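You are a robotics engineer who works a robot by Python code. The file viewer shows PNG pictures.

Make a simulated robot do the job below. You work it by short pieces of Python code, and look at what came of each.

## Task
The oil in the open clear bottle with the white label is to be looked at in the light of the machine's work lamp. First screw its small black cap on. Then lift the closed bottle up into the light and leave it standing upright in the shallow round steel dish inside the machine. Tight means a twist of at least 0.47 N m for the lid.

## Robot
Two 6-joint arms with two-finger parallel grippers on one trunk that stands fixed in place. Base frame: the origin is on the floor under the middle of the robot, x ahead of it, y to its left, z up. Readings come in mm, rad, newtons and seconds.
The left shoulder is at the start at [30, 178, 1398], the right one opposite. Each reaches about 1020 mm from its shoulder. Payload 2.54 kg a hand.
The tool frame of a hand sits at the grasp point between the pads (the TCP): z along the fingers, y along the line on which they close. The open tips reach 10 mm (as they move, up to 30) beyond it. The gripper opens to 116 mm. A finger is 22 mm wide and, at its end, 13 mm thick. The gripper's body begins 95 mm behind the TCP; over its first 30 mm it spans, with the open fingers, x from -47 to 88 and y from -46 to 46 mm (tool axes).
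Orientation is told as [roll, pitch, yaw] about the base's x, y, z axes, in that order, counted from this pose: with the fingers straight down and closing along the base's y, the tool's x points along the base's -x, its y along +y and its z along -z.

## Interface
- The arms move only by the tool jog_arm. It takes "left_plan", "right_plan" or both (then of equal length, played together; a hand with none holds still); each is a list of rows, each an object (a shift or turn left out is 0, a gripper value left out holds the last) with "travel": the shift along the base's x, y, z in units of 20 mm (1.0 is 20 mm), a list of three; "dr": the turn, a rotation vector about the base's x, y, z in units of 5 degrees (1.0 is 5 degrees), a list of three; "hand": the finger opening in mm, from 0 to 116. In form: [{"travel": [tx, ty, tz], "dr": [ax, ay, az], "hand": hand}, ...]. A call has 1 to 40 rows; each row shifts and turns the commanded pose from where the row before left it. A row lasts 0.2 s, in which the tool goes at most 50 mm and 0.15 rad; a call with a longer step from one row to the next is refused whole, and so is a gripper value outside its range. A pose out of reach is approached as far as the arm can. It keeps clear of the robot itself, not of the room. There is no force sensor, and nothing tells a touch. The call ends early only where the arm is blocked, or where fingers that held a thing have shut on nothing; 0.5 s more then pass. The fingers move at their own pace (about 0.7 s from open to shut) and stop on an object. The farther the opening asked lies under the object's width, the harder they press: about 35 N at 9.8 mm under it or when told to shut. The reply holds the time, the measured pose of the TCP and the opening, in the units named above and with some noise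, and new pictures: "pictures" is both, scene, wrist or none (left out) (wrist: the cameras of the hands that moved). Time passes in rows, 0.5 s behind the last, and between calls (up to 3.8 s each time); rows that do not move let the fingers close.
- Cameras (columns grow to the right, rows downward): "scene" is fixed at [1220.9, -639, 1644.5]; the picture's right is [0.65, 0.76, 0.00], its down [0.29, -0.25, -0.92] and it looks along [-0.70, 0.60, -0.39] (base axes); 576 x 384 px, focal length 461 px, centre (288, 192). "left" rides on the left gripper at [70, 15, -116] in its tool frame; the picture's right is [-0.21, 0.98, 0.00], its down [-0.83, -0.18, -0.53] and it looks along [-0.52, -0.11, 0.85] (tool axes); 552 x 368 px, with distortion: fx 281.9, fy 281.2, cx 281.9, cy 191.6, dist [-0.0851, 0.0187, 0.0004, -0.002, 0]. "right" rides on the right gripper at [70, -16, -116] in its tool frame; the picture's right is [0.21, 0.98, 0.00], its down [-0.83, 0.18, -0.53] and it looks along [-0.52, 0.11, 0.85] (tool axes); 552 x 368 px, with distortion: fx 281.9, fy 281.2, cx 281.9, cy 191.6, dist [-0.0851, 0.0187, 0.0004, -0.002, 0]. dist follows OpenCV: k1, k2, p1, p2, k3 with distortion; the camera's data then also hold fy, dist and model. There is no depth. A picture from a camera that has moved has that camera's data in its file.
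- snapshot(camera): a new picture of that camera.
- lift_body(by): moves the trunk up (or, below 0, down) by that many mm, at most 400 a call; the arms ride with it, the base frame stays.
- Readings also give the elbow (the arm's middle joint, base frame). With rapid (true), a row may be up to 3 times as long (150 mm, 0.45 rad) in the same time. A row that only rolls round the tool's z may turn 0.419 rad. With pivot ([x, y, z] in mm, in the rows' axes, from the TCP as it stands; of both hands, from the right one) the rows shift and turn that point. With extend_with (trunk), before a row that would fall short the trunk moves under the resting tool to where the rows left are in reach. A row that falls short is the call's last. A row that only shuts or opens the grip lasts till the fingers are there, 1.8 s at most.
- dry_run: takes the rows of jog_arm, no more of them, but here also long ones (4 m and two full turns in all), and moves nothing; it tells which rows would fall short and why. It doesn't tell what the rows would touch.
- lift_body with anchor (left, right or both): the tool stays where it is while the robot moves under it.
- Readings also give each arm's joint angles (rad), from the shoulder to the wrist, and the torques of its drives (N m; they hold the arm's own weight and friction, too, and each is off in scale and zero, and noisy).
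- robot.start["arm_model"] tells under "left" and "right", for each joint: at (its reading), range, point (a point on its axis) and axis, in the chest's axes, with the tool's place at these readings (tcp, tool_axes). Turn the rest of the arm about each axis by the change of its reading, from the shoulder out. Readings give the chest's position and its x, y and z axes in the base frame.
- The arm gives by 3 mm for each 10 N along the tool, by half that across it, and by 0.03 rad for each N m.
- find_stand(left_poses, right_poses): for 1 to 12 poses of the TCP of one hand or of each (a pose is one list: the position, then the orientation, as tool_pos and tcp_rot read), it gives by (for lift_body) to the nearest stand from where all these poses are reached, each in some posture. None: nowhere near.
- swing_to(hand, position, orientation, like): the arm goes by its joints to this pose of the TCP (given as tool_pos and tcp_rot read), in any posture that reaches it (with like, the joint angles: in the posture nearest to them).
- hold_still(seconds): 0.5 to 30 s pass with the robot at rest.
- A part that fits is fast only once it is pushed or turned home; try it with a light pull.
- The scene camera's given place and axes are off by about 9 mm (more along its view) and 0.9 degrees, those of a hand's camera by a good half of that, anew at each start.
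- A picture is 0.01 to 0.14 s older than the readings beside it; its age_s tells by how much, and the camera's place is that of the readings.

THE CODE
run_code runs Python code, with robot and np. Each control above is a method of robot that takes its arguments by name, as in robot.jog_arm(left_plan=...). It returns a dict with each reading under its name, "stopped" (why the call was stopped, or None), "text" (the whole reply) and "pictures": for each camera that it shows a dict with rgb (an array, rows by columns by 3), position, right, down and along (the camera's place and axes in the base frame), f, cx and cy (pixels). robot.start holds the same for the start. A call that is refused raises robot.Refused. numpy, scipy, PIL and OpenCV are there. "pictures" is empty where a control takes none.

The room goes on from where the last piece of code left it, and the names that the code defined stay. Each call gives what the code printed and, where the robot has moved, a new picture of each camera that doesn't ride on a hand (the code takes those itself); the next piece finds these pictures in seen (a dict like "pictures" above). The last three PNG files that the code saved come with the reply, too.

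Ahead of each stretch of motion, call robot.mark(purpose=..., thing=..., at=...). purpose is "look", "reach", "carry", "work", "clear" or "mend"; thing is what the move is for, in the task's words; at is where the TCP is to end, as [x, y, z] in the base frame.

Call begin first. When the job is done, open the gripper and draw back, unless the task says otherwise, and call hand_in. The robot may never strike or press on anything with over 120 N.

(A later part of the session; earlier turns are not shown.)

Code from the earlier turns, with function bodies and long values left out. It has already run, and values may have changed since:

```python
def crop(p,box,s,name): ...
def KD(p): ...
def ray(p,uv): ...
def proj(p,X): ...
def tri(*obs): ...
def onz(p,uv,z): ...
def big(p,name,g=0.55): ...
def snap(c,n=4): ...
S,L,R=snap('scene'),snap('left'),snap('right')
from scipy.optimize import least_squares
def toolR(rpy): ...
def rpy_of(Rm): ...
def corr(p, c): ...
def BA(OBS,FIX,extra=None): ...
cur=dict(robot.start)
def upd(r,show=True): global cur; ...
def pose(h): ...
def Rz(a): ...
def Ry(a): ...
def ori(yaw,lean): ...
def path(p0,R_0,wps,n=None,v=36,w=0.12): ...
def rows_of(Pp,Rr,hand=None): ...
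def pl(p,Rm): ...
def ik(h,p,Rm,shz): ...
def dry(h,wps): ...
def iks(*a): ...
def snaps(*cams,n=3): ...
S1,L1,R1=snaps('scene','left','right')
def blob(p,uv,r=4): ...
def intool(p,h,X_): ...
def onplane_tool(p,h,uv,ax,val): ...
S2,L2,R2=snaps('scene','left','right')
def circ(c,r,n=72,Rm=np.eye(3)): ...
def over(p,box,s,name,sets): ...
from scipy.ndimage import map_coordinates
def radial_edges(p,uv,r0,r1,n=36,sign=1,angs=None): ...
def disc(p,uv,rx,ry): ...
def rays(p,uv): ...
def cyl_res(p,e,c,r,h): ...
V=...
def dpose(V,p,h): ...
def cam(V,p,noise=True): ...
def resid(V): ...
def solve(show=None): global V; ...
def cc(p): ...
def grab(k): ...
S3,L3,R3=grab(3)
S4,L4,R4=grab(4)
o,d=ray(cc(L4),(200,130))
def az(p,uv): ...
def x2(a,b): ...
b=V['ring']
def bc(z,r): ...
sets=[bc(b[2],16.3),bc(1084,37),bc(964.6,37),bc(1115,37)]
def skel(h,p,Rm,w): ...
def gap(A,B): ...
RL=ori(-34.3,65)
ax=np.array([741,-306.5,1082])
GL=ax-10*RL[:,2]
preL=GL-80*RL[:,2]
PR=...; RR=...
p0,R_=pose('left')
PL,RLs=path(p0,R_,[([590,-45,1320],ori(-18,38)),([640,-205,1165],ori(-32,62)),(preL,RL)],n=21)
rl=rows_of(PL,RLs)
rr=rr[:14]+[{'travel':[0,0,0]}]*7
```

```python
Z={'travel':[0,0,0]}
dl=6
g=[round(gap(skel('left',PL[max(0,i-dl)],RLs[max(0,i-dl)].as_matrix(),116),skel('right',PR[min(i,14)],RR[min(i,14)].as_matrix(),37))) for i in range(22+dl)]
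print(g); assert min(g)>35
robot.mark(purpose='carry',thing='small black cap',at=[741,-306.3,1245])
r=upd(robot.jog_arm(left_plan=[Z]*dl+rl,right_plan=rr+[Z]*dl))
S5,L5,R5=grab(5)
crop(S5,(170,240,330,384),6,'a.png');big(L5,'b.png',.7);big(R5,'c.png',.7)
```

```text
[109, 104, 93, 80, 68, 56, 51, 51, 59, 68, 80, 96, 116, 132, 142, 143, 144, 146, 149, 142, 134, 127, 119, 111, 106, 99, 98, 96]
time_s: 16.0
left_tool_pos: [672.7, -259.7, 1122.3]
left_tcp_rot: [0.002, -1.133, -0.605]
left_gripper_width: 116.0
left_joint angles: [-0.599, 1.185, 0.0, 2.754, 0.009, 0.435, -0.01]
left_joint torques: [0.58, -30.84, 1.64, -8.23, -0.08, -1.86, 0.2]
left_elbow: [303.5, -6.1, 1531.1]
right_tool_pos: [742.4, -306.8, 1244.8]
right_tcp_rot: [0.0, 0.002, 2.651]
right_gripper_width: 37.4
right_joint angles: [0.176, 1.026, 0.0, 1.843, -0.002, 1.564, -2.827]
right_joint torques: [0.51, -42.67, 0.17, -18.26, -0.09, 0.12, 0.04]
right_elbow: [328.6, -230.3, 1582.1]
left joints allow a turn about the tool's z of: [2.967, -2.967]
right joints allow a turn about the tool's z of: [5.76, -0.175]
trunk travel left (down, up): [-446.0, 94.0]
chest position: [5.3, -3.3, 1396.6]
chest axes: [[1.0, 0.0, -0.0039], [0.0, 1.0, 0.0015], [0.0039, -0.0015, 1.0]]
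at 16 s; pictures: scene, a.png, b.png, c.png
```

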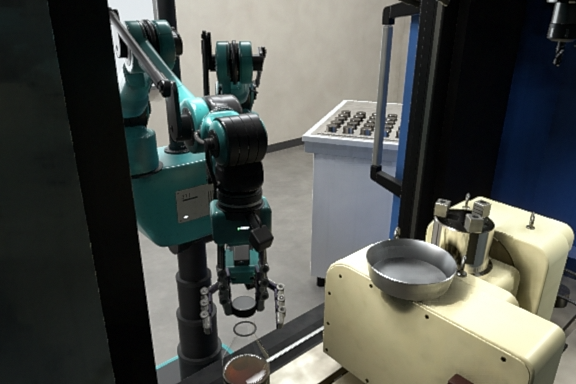

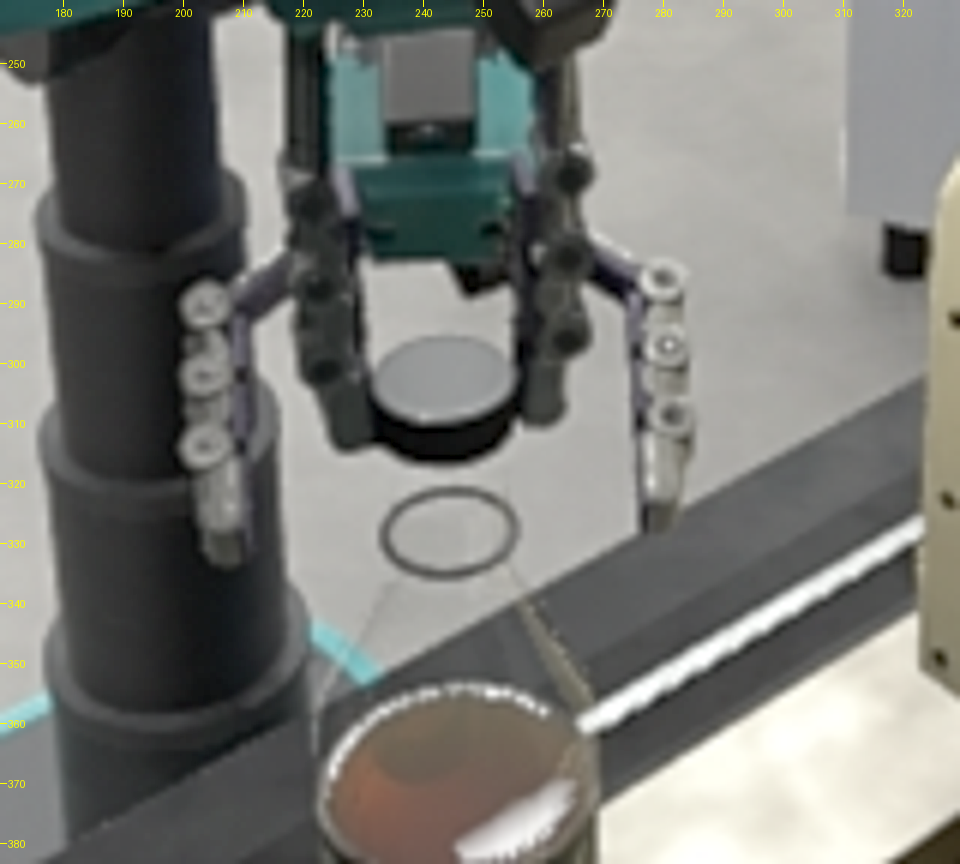

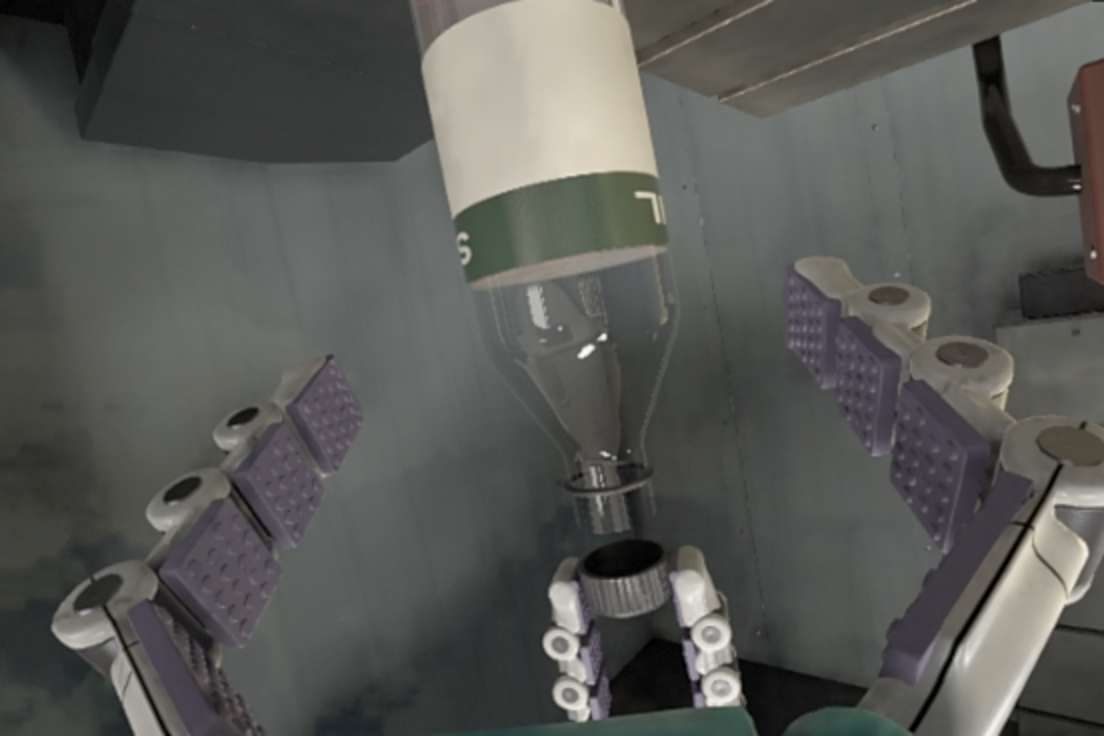

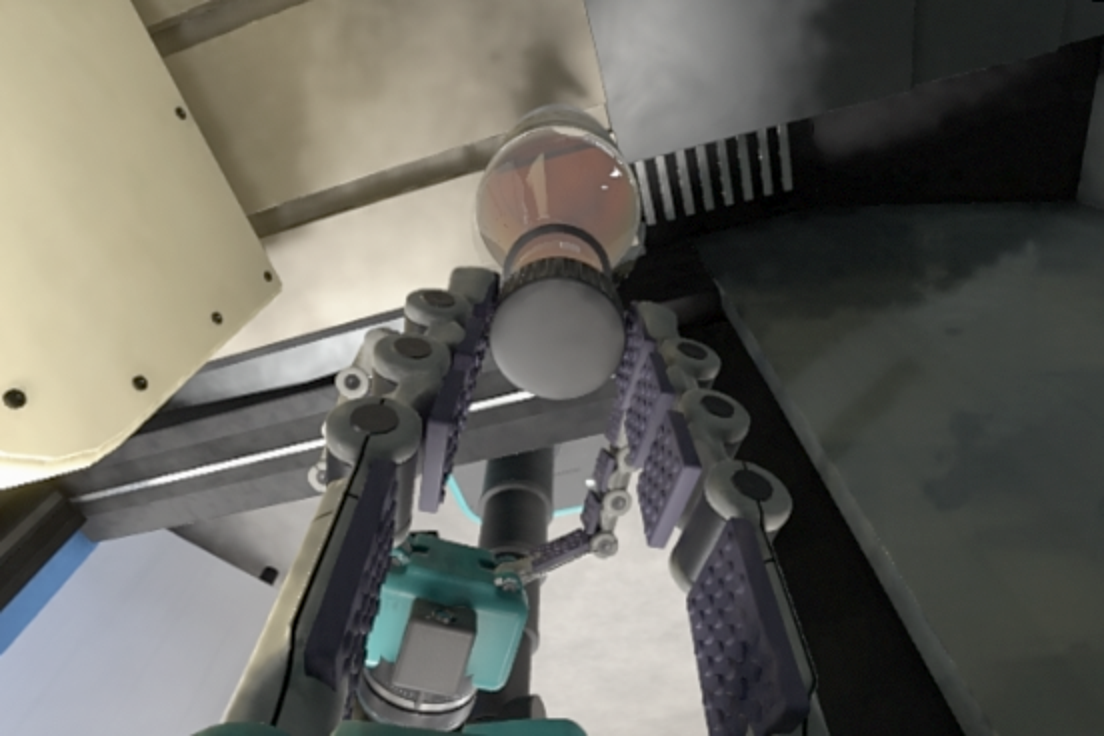

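```python
t,Rm=pose('right'); capT=np.array([0,-1.0,20.2])
def capsets(t,Rm): return [circ(t+Rm@capT,18.75,Rm=Rm),circ(t+Rm@(capT+[0,0,13.4]),18.75,Rm=Rm)]
sets=[bc(b[2],17.3),bc(1189,15.5)]+capsets(t,Rm)+[bc(1087,38.5)]
over(L5,(255,205,365,325),9,'a.png',sets)
over(R5,(225,45,335,205),7,'b.png',sets)
crop(L5,(255,205,365,325),9,'c.png')
```

```text
at 16 s; pictures: a.png, b.png, c.png
```

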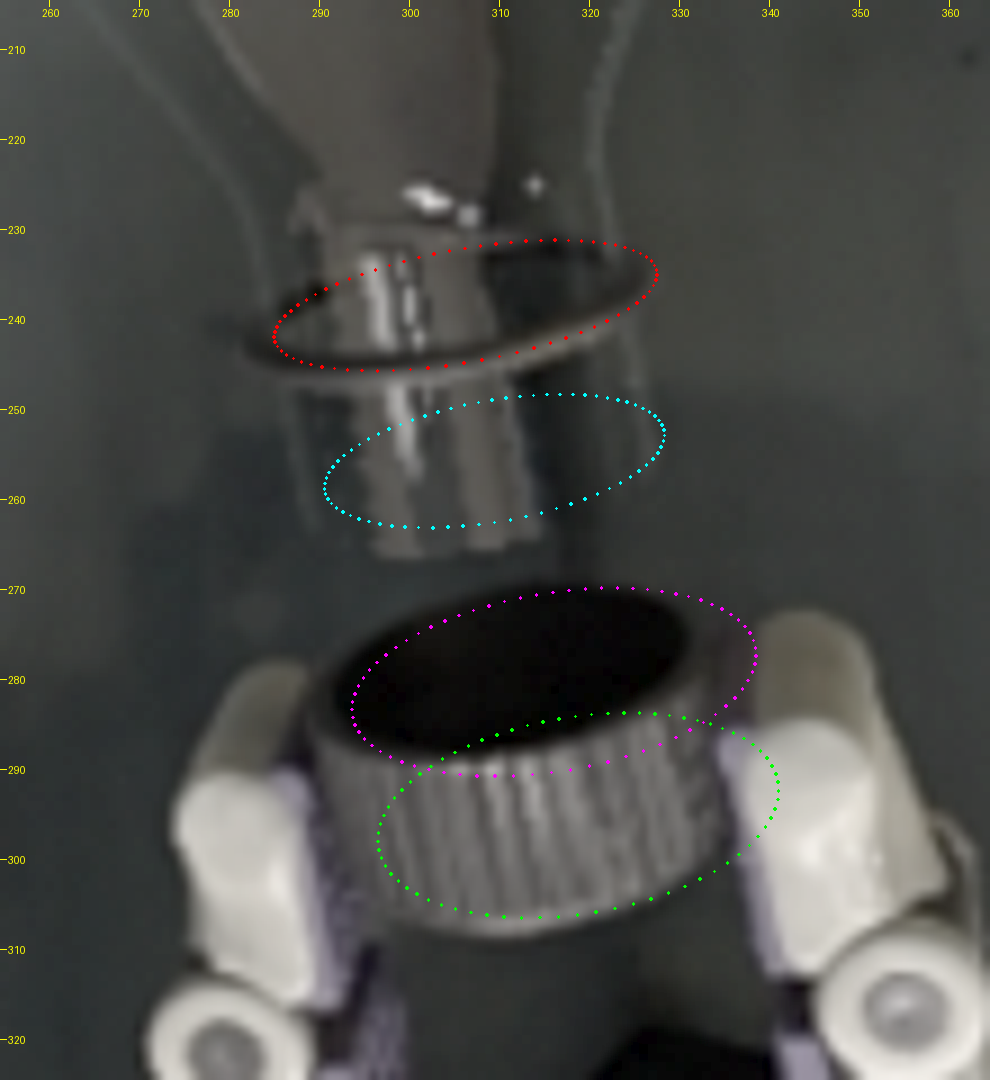

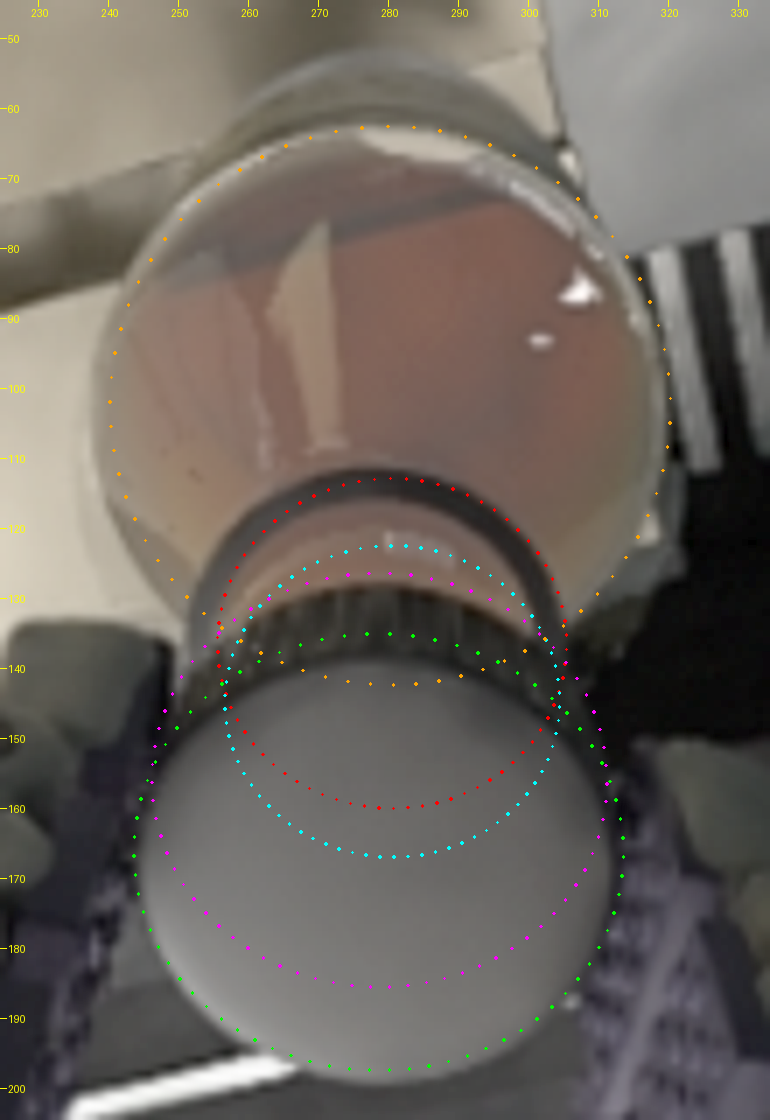

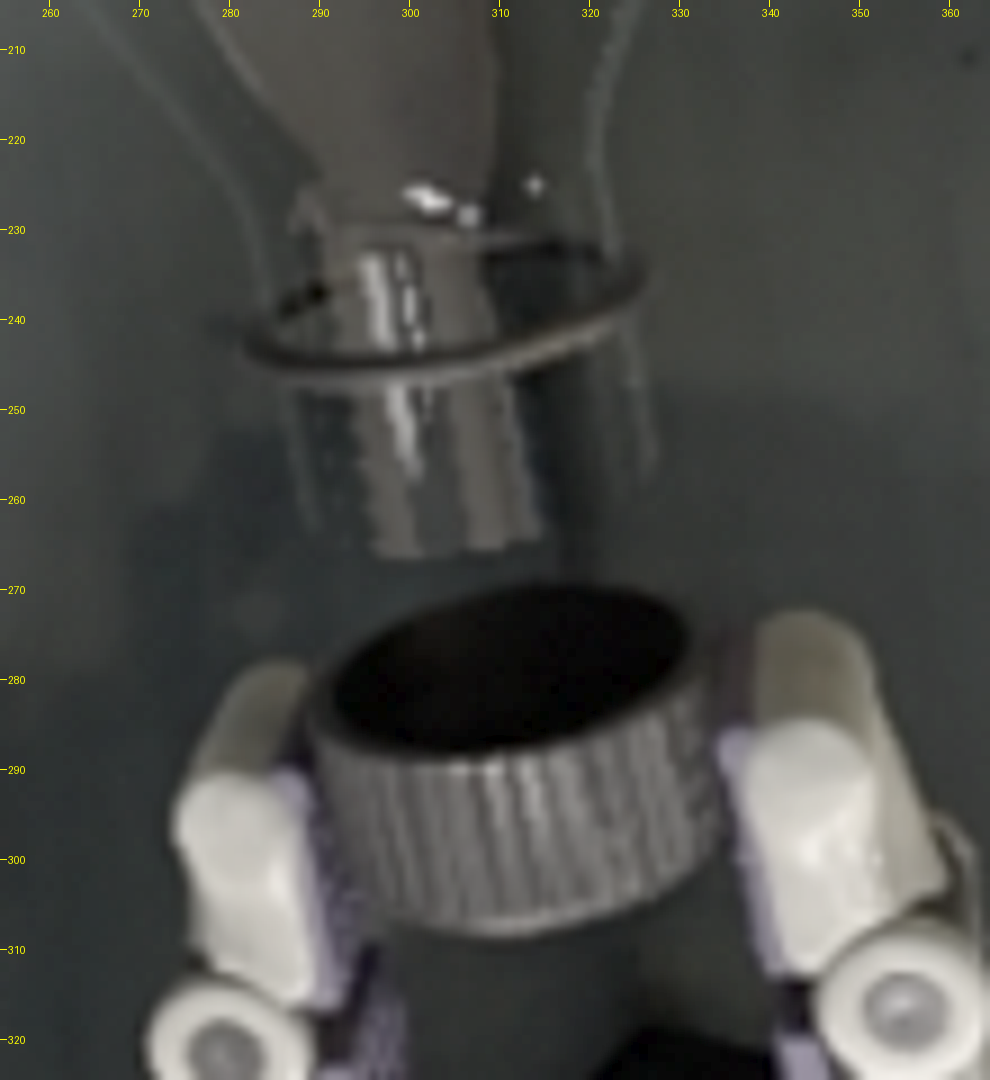

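```python
def hedge(p,v,u0,u1,sign):
    g=p['rgb'][v].astype(float).mean(1); uu=np.arange(u0,u1,.1); dv=np.gradient(map_coordinates(g,[uu],order=3))*sign; return (uu[np.argmax(dv)],v)
for v in (45,60,75):
    a,c_=hedge(L5,v,200,235,1),hedge(L5,v,305,340,-1)
    o,d1=az(L5,a); o,d2=az(L5,c_); m=(d1+d2)/np.linalg.norm(d1+d2); half=np.arccos(d1@d2)/2
    D=np.linalg.norm(b[:2]-o); ctr=o+m*D; print(a,c_,'r',D*np.sin(half),ctr,intool(L5,'left',[*ctr,1082]))
for uv in [(240,167),(339,153)]:
    o,d=ray(cc(L5),uv); s=((b[:2]-o[:2])@d[:2])/(d[:2]@d[:2]); print('shoulder',o+d*s)
tl,Rl=pose('left'); kn=V['kn']; z=V['kz116'][0]
T=np.array([[-kn[0],s*(58+kn[1+i]),z-[0,kn[4],kn[5]][i]] for s in(-1,1) for i in range(3)])
print(proj(cc(S5),tl+T@Rl.T)); print(proj(cc(R5),tl+T@Rl.T))
for n in ['s1','s2','s3','s4']: q=proj(cc(R5),V[n])[0]; print(n,q,blob(R5,q,6) if q[0]>8 else None)
over(S5,(190,260,300,345),10,'a.png',sets[:4]+[tl+T@Rl.T])
```

```text
(np.float64(212.4999999999993), 45) (np.float64(320.5000000000035), 45) r 39.5645726673045 [ 739.609 -308.272] [ 1.5 -2.1 91.9]
(np.float64(215.49999999999912), 60) (np.float64(323.5000000000042), 60) r 39.640117947589886 [ 739.644 -308.228] [ 1.5 -2.  91.9]
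(np.float64(218.59999999999894), 75) (np.float64(326.40000000000487), 75) r 39.660581161936335 [ 739.685 -308.177] [ 1.5 -2.  92. ]
shoulder [ 710.988 -332.869 1108.312]
shoulder [ 758.589 -274.391 1112.045]
[[203.982 313.119]
 [203.901 301.231]
 [203.928 289.791]
 [281.978 307.931]
 [281.113 296.308]
 [280.179 285.132]]
[[316.89  229.464]
 [310.149 251.696]
 [303.334 273.355]
 [175.622 190.712]
 [168.405 214.972]
 [161.684 238.733]]
s1 [133.998 137.497] (133.49, 137.73)
s2 [108.189 158.142] (107.99, 158.58)
s3 [ 69.699 190.838] (69.63, 191.06)
s4 [  6.695 198.615] None
at 16 s; pictures: a.png
```

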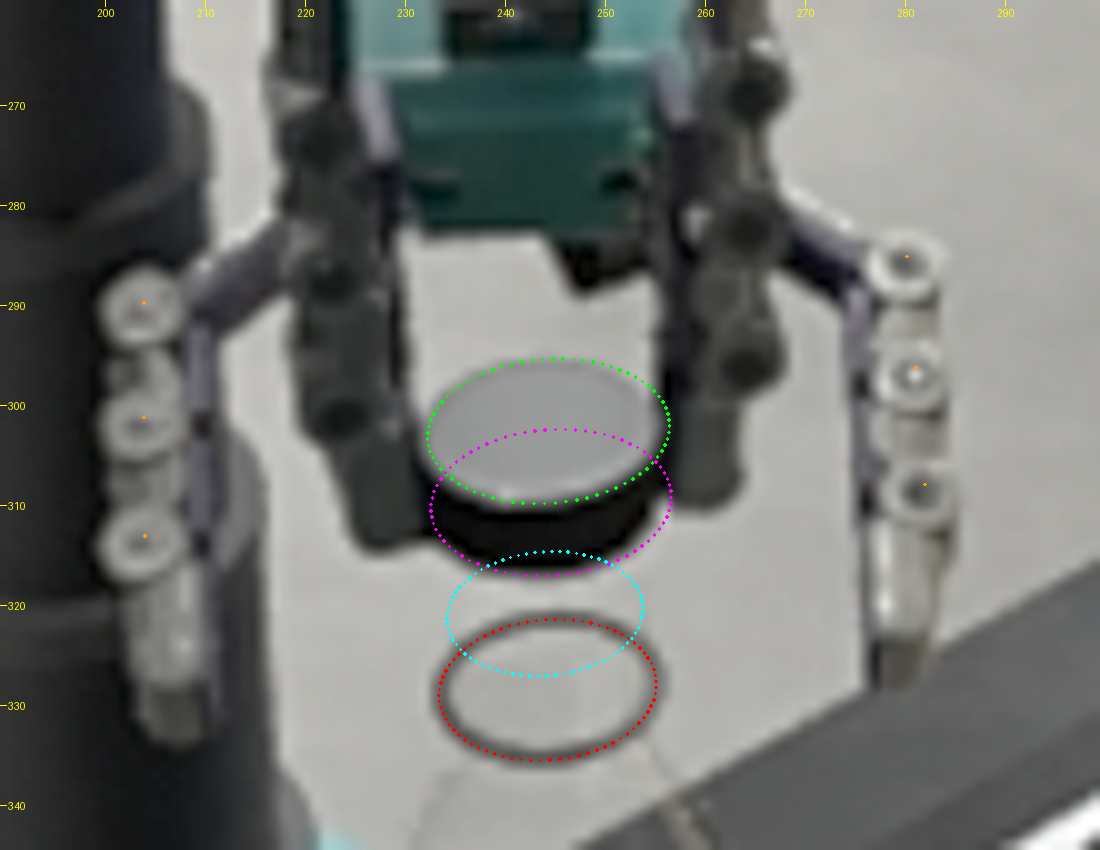

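```python
p0,R_=pose('left'); tgt=p0+R_@[2.5,-1.2,83]; print(tgt)
robot.mark(purpose='reach',thing='clear bottle with the white label',at=tgt.round(1).tolist())
Pp,Rr=path(p0,R_,[(tgt,R_)],n=6)
r=upd(robot.jog_arm(left_plan=rows_of(Pp,Rr,{3:96})+[{'hand':84},{'hand':60}]))
S6,L6,R6=grab(6)
t,Rm=pose('right'); capT=np.array([-0.7,-0.8,19.3])
def capsets(t,Rm): return [circ(t+Rm@capT,18.75,Rm=Rm),circ(t+Rm@(capT+[0,0,14.5]),18.75,Rm=Rm)]
sets=[bc(b[2],17.3)]+capsets(t,Rm)
over(S6,(190,270,300,384),9,'a.png',sets);big(L6,'b.png',.7);over(R6,(205,45,355,205),7,'c.png',sets)
```

```text
[ 733.071 -302.704 1084.847]
time_s: 18.5
left_tool_pos: [732.2, -303.3, 1083.8]
left_tcp_rot: [0.001, -1.134, -0.606]
left_gripper_width: 76.9
left_joint angles: [-0.6, 1.379, 0.0, 2.567, 0.003, 0.433, -0.007]
left_joint torques: [0.47, -32.7, 1.36, -8.46, -0.13, -1.49, 0.36]
left_elbow: [314.9, -18.0, 1464.1]
right_tool_pos: [742.6, -306.9, 1244.5]
right_tcp_rot: [0.0, 0.002, 2.651]
right_gripper_width: 37.4
right_joint angles: [0.176, 1.025, 0.0, 1.843, -0.002, 1.564, -2.827]
right_joint torques: [0.48, -42.82, 0.02, -17.97, -0.04, 0.09, 0.13]
right_elbow: [328.6, -230.3, 1582.1]
left joints allow a turn about the tool's z of: [2.967, -2.967]
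trunk travel left (down, up): [-446.0, 94.0]
chest position: [5.7, -3.4, 1396.6]
chest axes: [[1.0, 0.0, -0.0041], [0.0, 1.0, 0.0017], [0.0041, -0.0017, 1.0]]
at 19 s; pictures: scene, a.png, b.png, c.png
```

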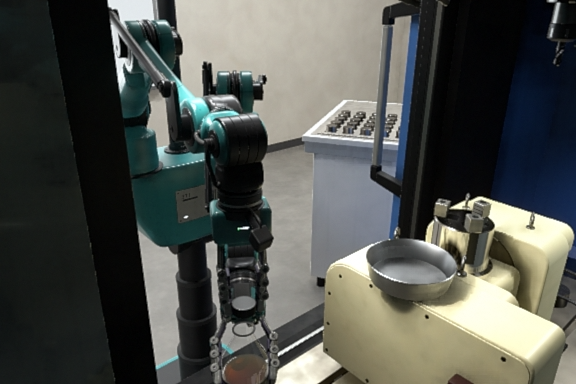

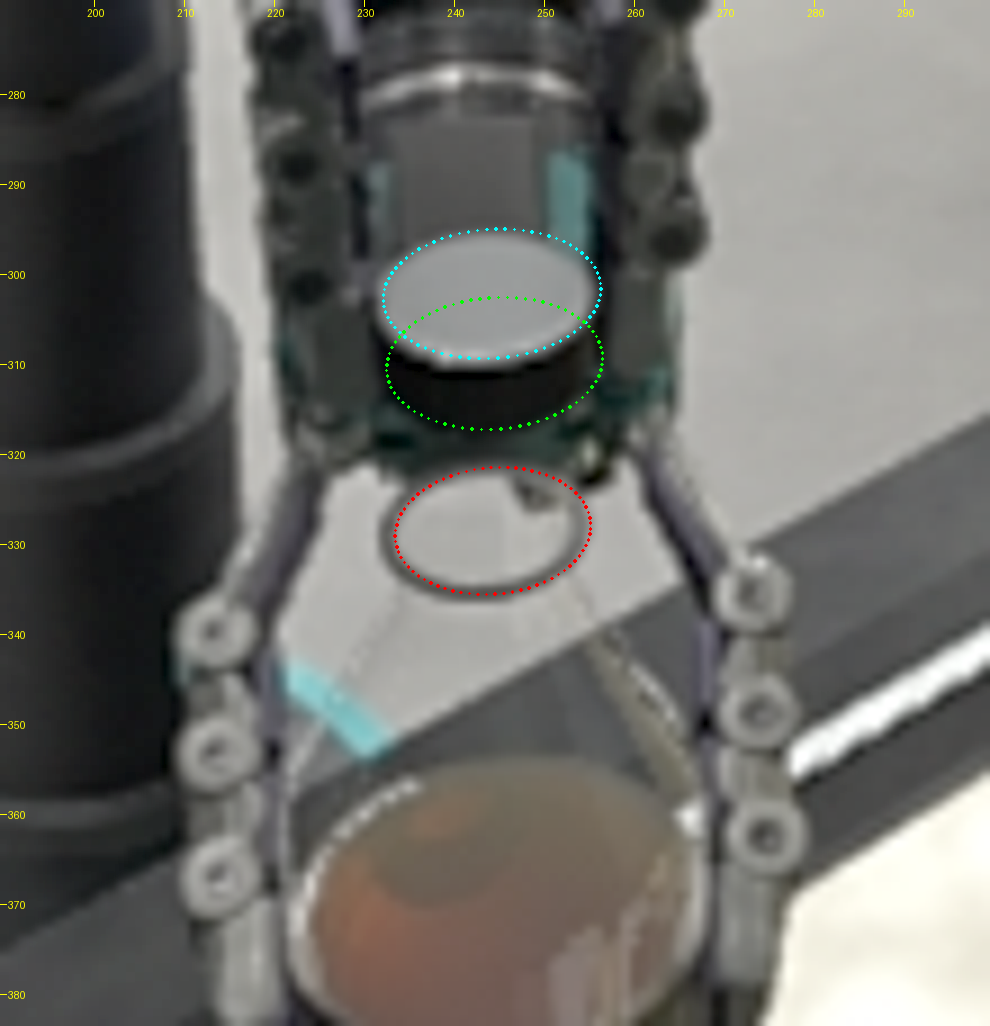

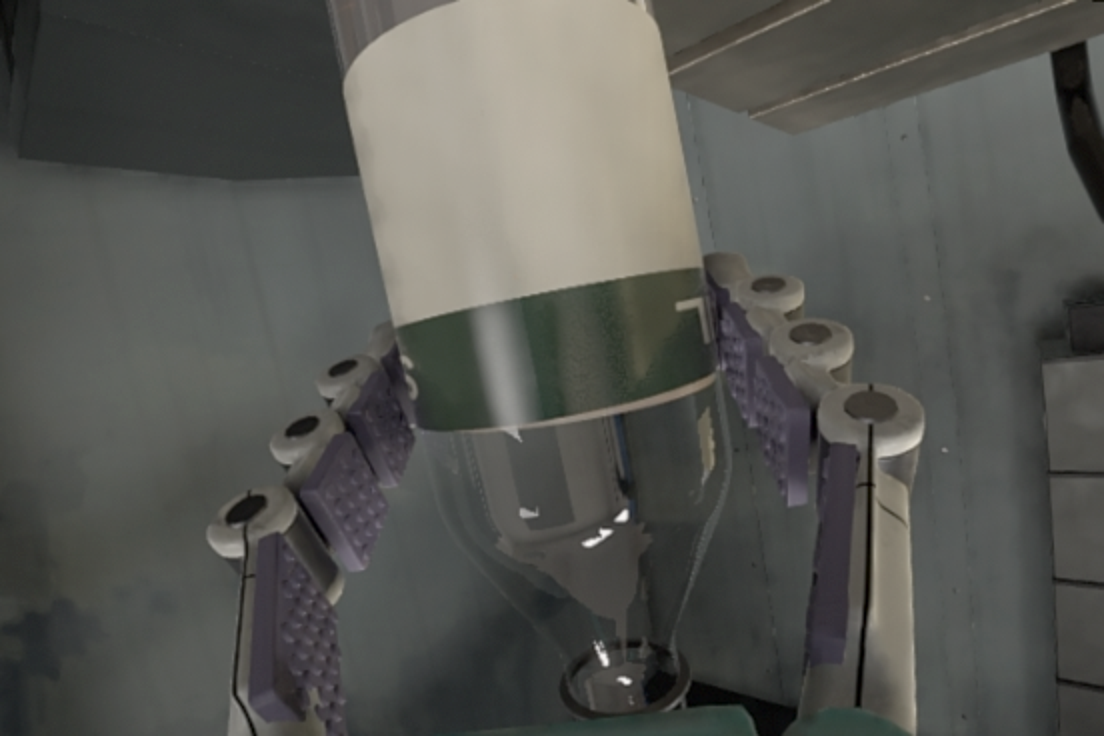

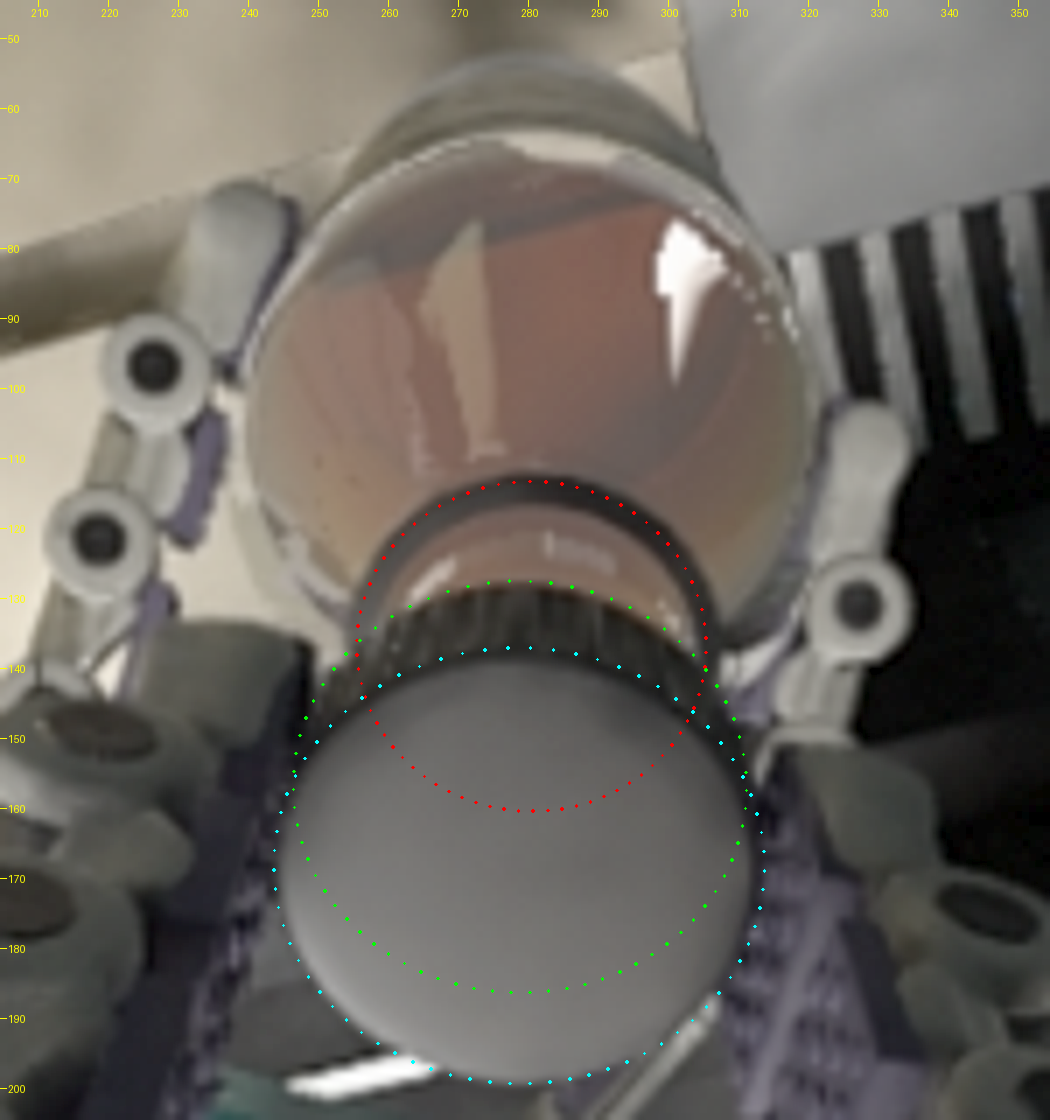

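```python
def brief(h='right'):
    print('t',cur['time_s'],h,cur[h+'_tool_pos'],cur[h+'_tcp_rot'],'w',cur[h+'_gripper_width'],'tq',cur[h+'_joint torques'],'stop',cur['stopped'])
def mv(d,n): return [{'travel':(np.array(d,float)/20/n).tolist()} for _ in range(n)]
robot.mark(purpose='carry',thing='small black cap',at=[740.5,-307.6,1214])
r=upd(robot.jog_arm(right_plan=mv([-2.1,-0.8,-9],1)+mv([0,0,-7],1)),False); brief()
S7,L7,R7=grab(7)
t,Rm=pose('right')
def axr(t,Rm,z=1174.2): c=t+Rm@(capT+[0,0,14.5]); return circ([c[0],c[1],z],17.3)
sets=[axr(t,Rm)]+capsets(t,Rm)
over(S7,(215,290,275,345),14,'a.png',sets);over(L7,(260,300,370,368),9,'b.png',sets);over(R7,(235,100,325,205),9,'c.png',sets)
```

```text
t 19.5 right [740.1, -307.1, 1228.8] [0.0, 0.002, 2.651] w 37.4 tq [0.33, -42.48, 0.14, -18.43, -0.11, 0.13, 0.07] stop None
at 19 s; pictures: scene, a.png, b.png, c.png
```

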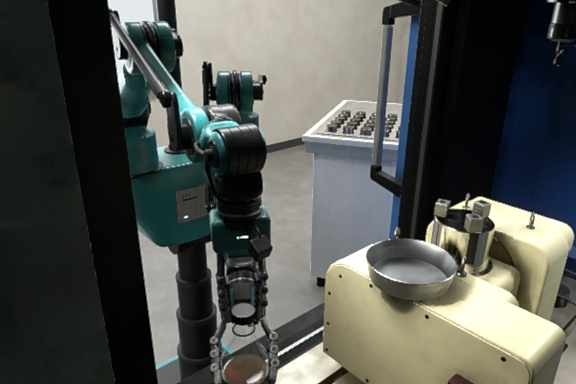

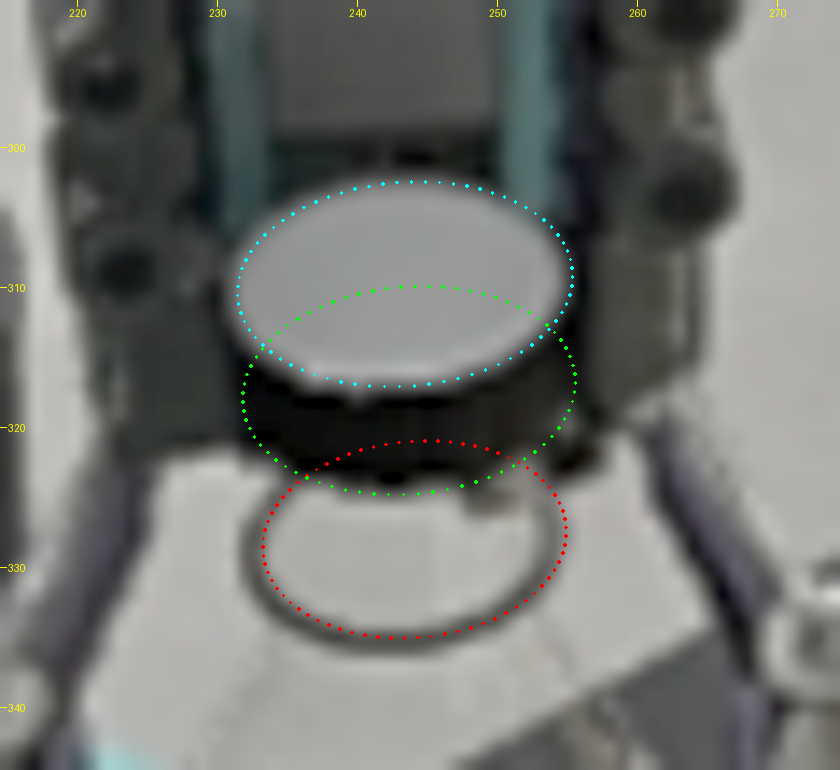

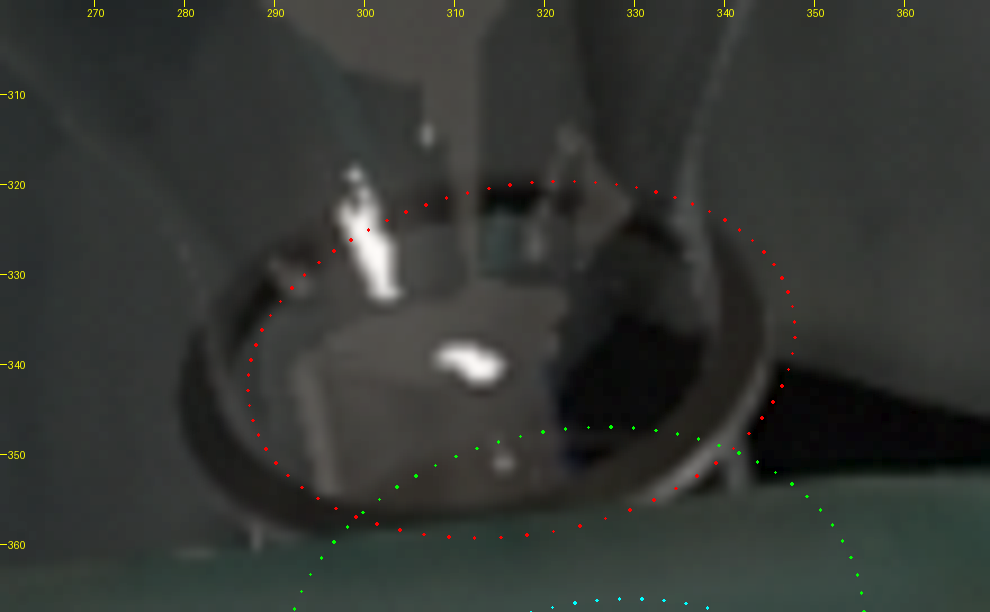

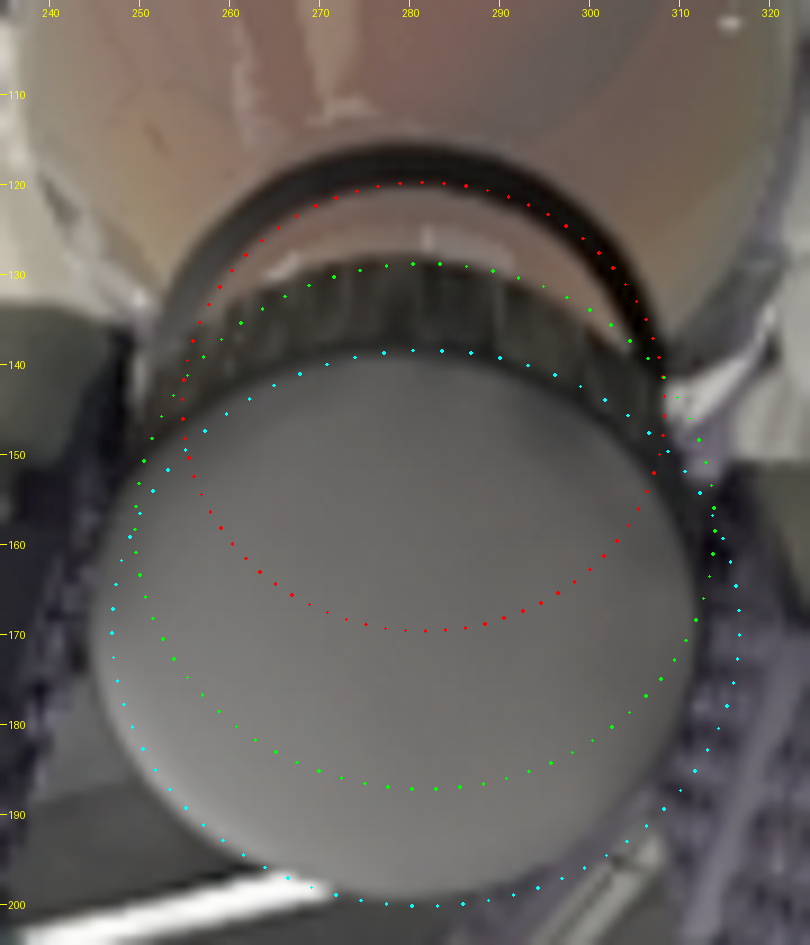

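```python
for p in (R,R1,R2,R3,R4,R5,R6,R7):
    t,Rm=p['tcp']['right']; print(p['k'],intool(p,'right',p['position']),(p['along']@Rm).round(4),(p['right']@Rm).round(4),p['position'])
for p in (L,L1,L2,L5,L6,L7):
    t,Rm=p['tcp']['left']; print(p['k'],intool(p,'left',p['position']),(p['along']@Rm).round(4),(p['right']@Rm).round(4),p['position'])
def fitcirc(p,e,z,r=None):
    o,d=rays(cc(p),e); A=(o+d*((z-o[2])/d[:,2])[:,None])[:,:2]
    s=least_squares(lambda x:np.r_[np.linalg.norm(A-x[:2],axis=1)-x[2],0 if r is None else (x[2]-r)*10],np.r_[A.mean(0)+1e-3,18],loss='soft_l1',f_scale=.3); return s.x.round(2),s.fun.std().round(2)
e=radial_edges(R7,(280,143),25,31,angs=np.arange(200,341,10)); print('ring',fitcirc(R7,e,1174.2))
e=radial_edges(R7,(278.7,157),26,33,angs=np.arange(240,305,5)); print('capbot',fitcirc(R7,e,1195,18.6))
e=radial_edges(R7,(278.7,168.5),28,35,sign=-1,angs=np.r_[np.arange(70,300,10)]); print('captop',fitcirc(R7,e,1209.5))
```

```text
0 [  70.6  -15.3 -115.5] [-0.523  0.117  0.844] [ 0.218  0.976 -0.   ] [ 260.8 -290.2 1599. ]
1 [  70.2  -13.8 -115.1] [-0.523  0.113  0.845] [0.213 0.977 0.002] [ 535.2 -228.8 1404.1]
2 [  70.5  -14.6 -114.3] [-0.521  0.113  0.846] [0.216 0.976 0.002] [ 736.9 -220.  1158.2]
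3 [  69.5  -15.6 -115.2] [-0.521  0.117  0.845] [ 0.215  0.977 -0.003] [ 745.  -216.7 1113.7]
4 [  70.4  -16.2 -116. ] [-0.52   0.114  0.846] [ 0.213  0.977 -0.   ] [ 745.8 -215.7 1114.1]
5 [  69.2  -15.3 -114.5] [-0.52   0.115  0.846] [ 0.215  0.977 -0.001] [ 810.4 -325.8 1359.4]
6 [  69.2  -15.3 -114.5] [-0.52   0.115  0.846] [ 0.215  0.977 -0.001] [ 810.6 -325.9 1359.1]
7 [  69.8  -17.  -114.8] [-0.521  0.115  0.846] [0.215 0.977 0.   ] [ 809.5 -324.9 1343.7]
0 [  70.1   17.4 -114.2] [-0.521 -0.115  0.846] [-0.216  0.976 -0.001] [ 494.7   26.5 1630.5]
1 [  70.1   17.6 -114.2] [-0.521 -0.116  0.845] [-0.216  0.976  0.   ] [ 494.7   26.8 1630.4]
2 [  70.2   17.7 -114.1] [-0.522 -0.116  0.845] [-0.216  0.976  0.   ] [ 494.6   27.  1630.4]
5 [  72.7   15.  -114.8] [-0.521 -0.116  0.846] [-0.214  0.977  0.002] [ 570.2 -170.9 1105.1]
6 [  70.8   15.8 -115.1] [-0.522 -0.114  0.845] [-0.214  0.977 -0.   ] [ 630.8 -213.9 1068.4]
7 [  70.7   15.8 -115.1] [-0.522 -0.114  0.845] [-0.214  0.977  0.   ] [ 630.8 -213.9 1068.4]
ring (array([ 741.67, -305.35,   18.65]), np.float64(0.07))
capbot (array([ 741.02, -304.59,   18.6 ]), np.float64(0.1))
captop (array([ 740.56, -304.47,   18.18]), np.float64(0.33))
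at 19 s; pictures: none, as the robot has not moved
```

```python
r=upd(robot.jog_arm(right_plan=mv([0.7,-1.1,-2],1)+mv([0,0,-11],3)),False); brief(); brief('left')
def look(k):
    g=grab(k); t,Rm=pose('right'); sets=[axr(t,Rm)]+capsets(t,Rm)
    over(g[0],(215,290,275,345),12,'a.png',sets);crop(g[1],(260,300,370,368),7,'b.png');crop(g[2],(215,90,345,215),6,'c.png')
    return g
S8,L8,R8=look(8)
```

```text
t 20.8 right [739.9, -308.7, 1215.6] [-0.01, 0.002, 2.652] w 37.4 tq [0.75, -41.09, 0.13, -17.36, -0.75, -0.12, 0.15] stop None
t 20.8 left [731.9, -303.5, 1083.8] [-0.002, -1.133, -0.603] w 76.9 tq [0.8, -32.7, 1.93, -9.17, -0.23, -1.43, 0.34] stop None
at 21 s; pictures: scene, a.png, b.png, c.png
```

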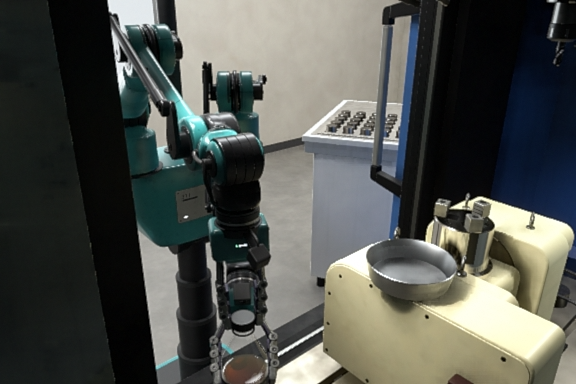

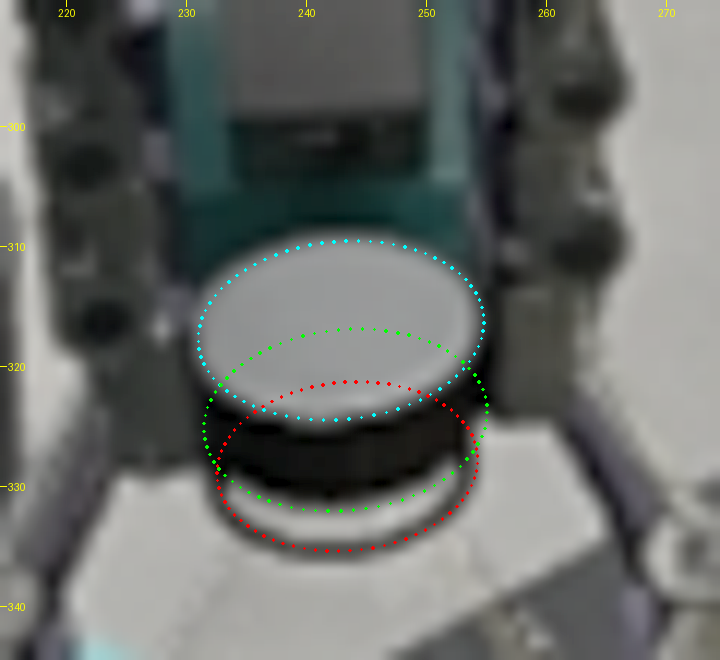

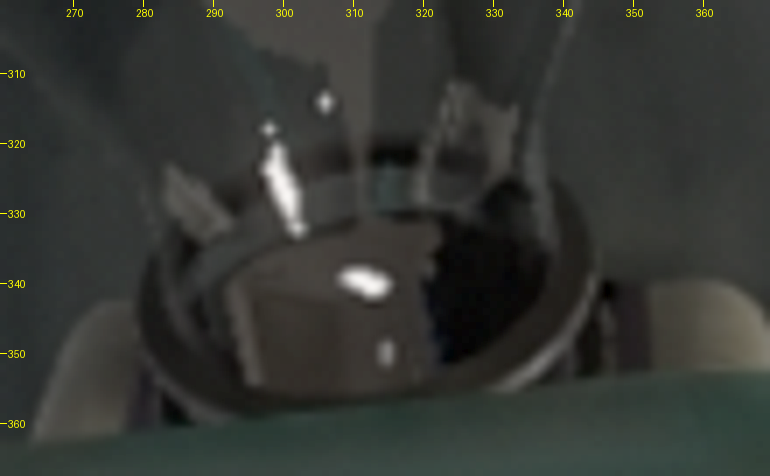

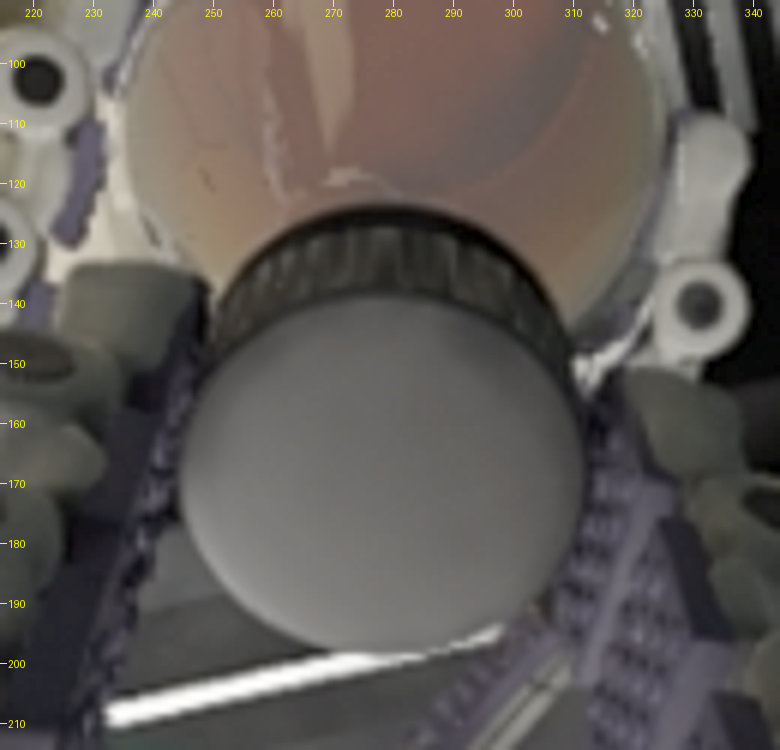

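```python
robot.mark(purpose='work',thing='small black cap',at=[740,-308,1210])
r=upd(robot.jog_arm(right_plan=mv([0,0.6,-2.0],1)),False); brief(); brief('left'); print(cur['right_joint angles'])
S9,L9,R9=look(9)
```

```text
t 21.1 right [740.1, -308.6, 1215.6] [-0.008, 0.0, 2.652] w 37.4 tq [-0.26, -40.55, 0.07, -15.46, -0.46, -0.19, 0.12] stop None
t 21.1 left [732.0, -303.5, 1083.8] [-0.004, -1.132, -0.6] w 76.9 tq [1.23, -32.48, 1.62, -8.88, -0.13, -1.78, 0.22] stop None
[0.182, 1.054, 0.0, 1.904, 0.005, 1.564, -2.833]
at 21 s; pictures: scene, a.png, b.png, c.png
```

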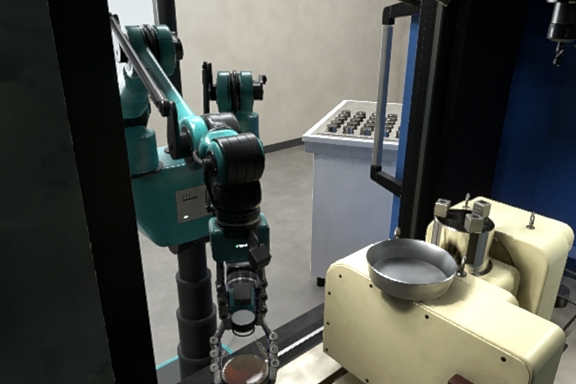

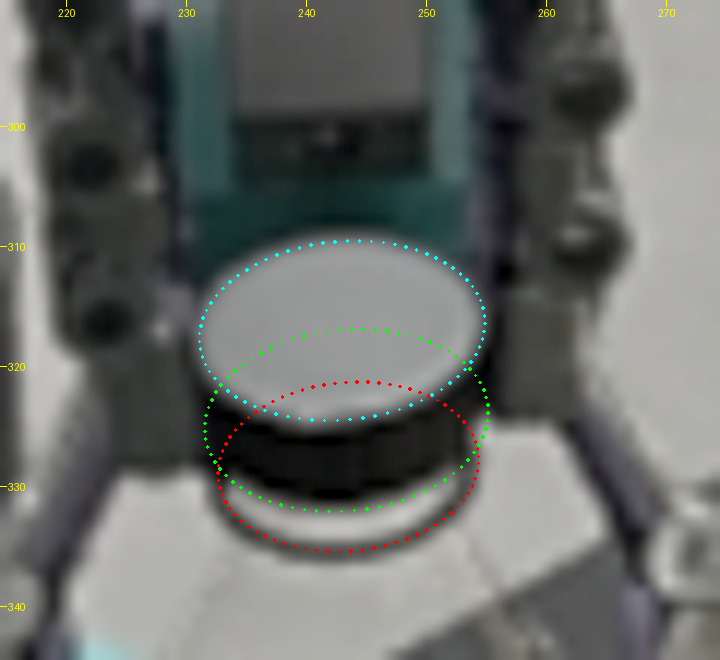

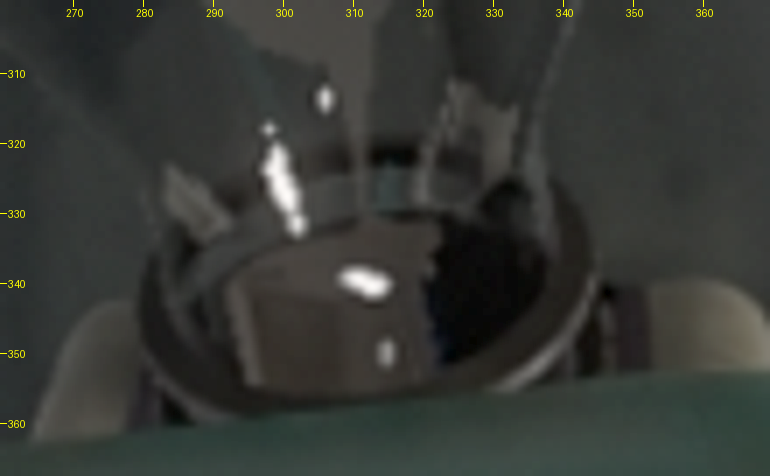

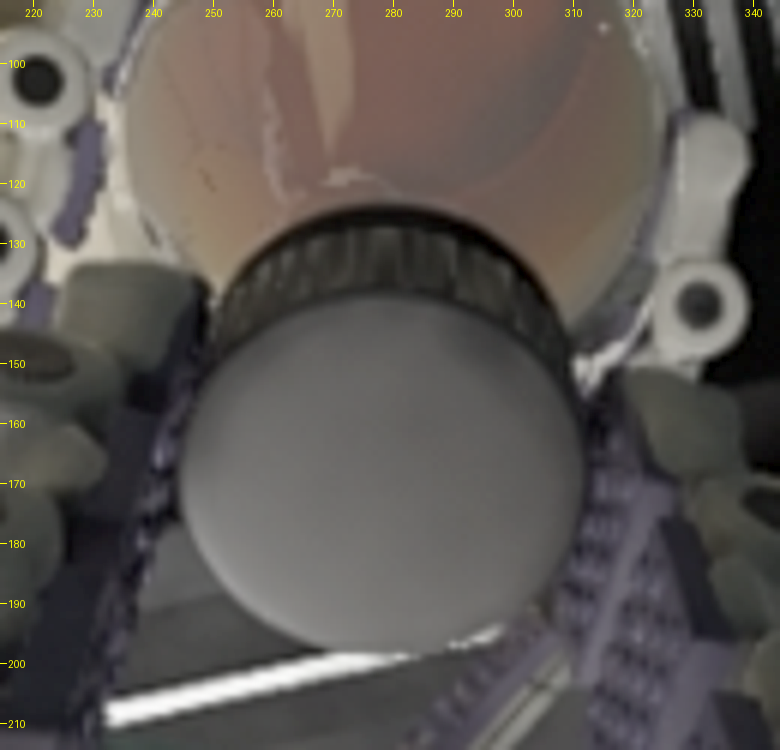

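```python
turned=0
def turn(deg,dz,step=8.4):
    global turned
    n=int(np.ceil(abs(deg)/step)); t,Rm=pose('right')
    r=upd(robot.jog_arm(right_plan=[{'travel':[0,0,dz/20/n],'dr':[0,0,-deg/5/n]} for _ in range(n)],pivot=(Rm@[-0.5,-0.4,27]).tolist()),False)
    turned+=deg; print('turned',turned,'j7',cur['right_joint angles'][6]); brief(); brief('left'); return r
turn(150,-1.2)
S10,L10,R10=look(10)
```

```text
turned 150 j7 -0.209
t 25.3 right [738.8, -308.1, 1214.4] [-0.017, 0.005, 0.037] w 37.4 tq [-1.01, -37.81, 0.0, -13.58, 1.62, 0.05, 0.12] stop None
t 25.3 left [731.9, -303.4, 1083.8] [-0.003, -1.132, -0.604] w 76.9 tq [0.23, -33.83, 1.55, -9.63, -0.11, -1.77, 0.25] stop None
at 25 s; pictures: scene, a.png, b.png, c.png
```

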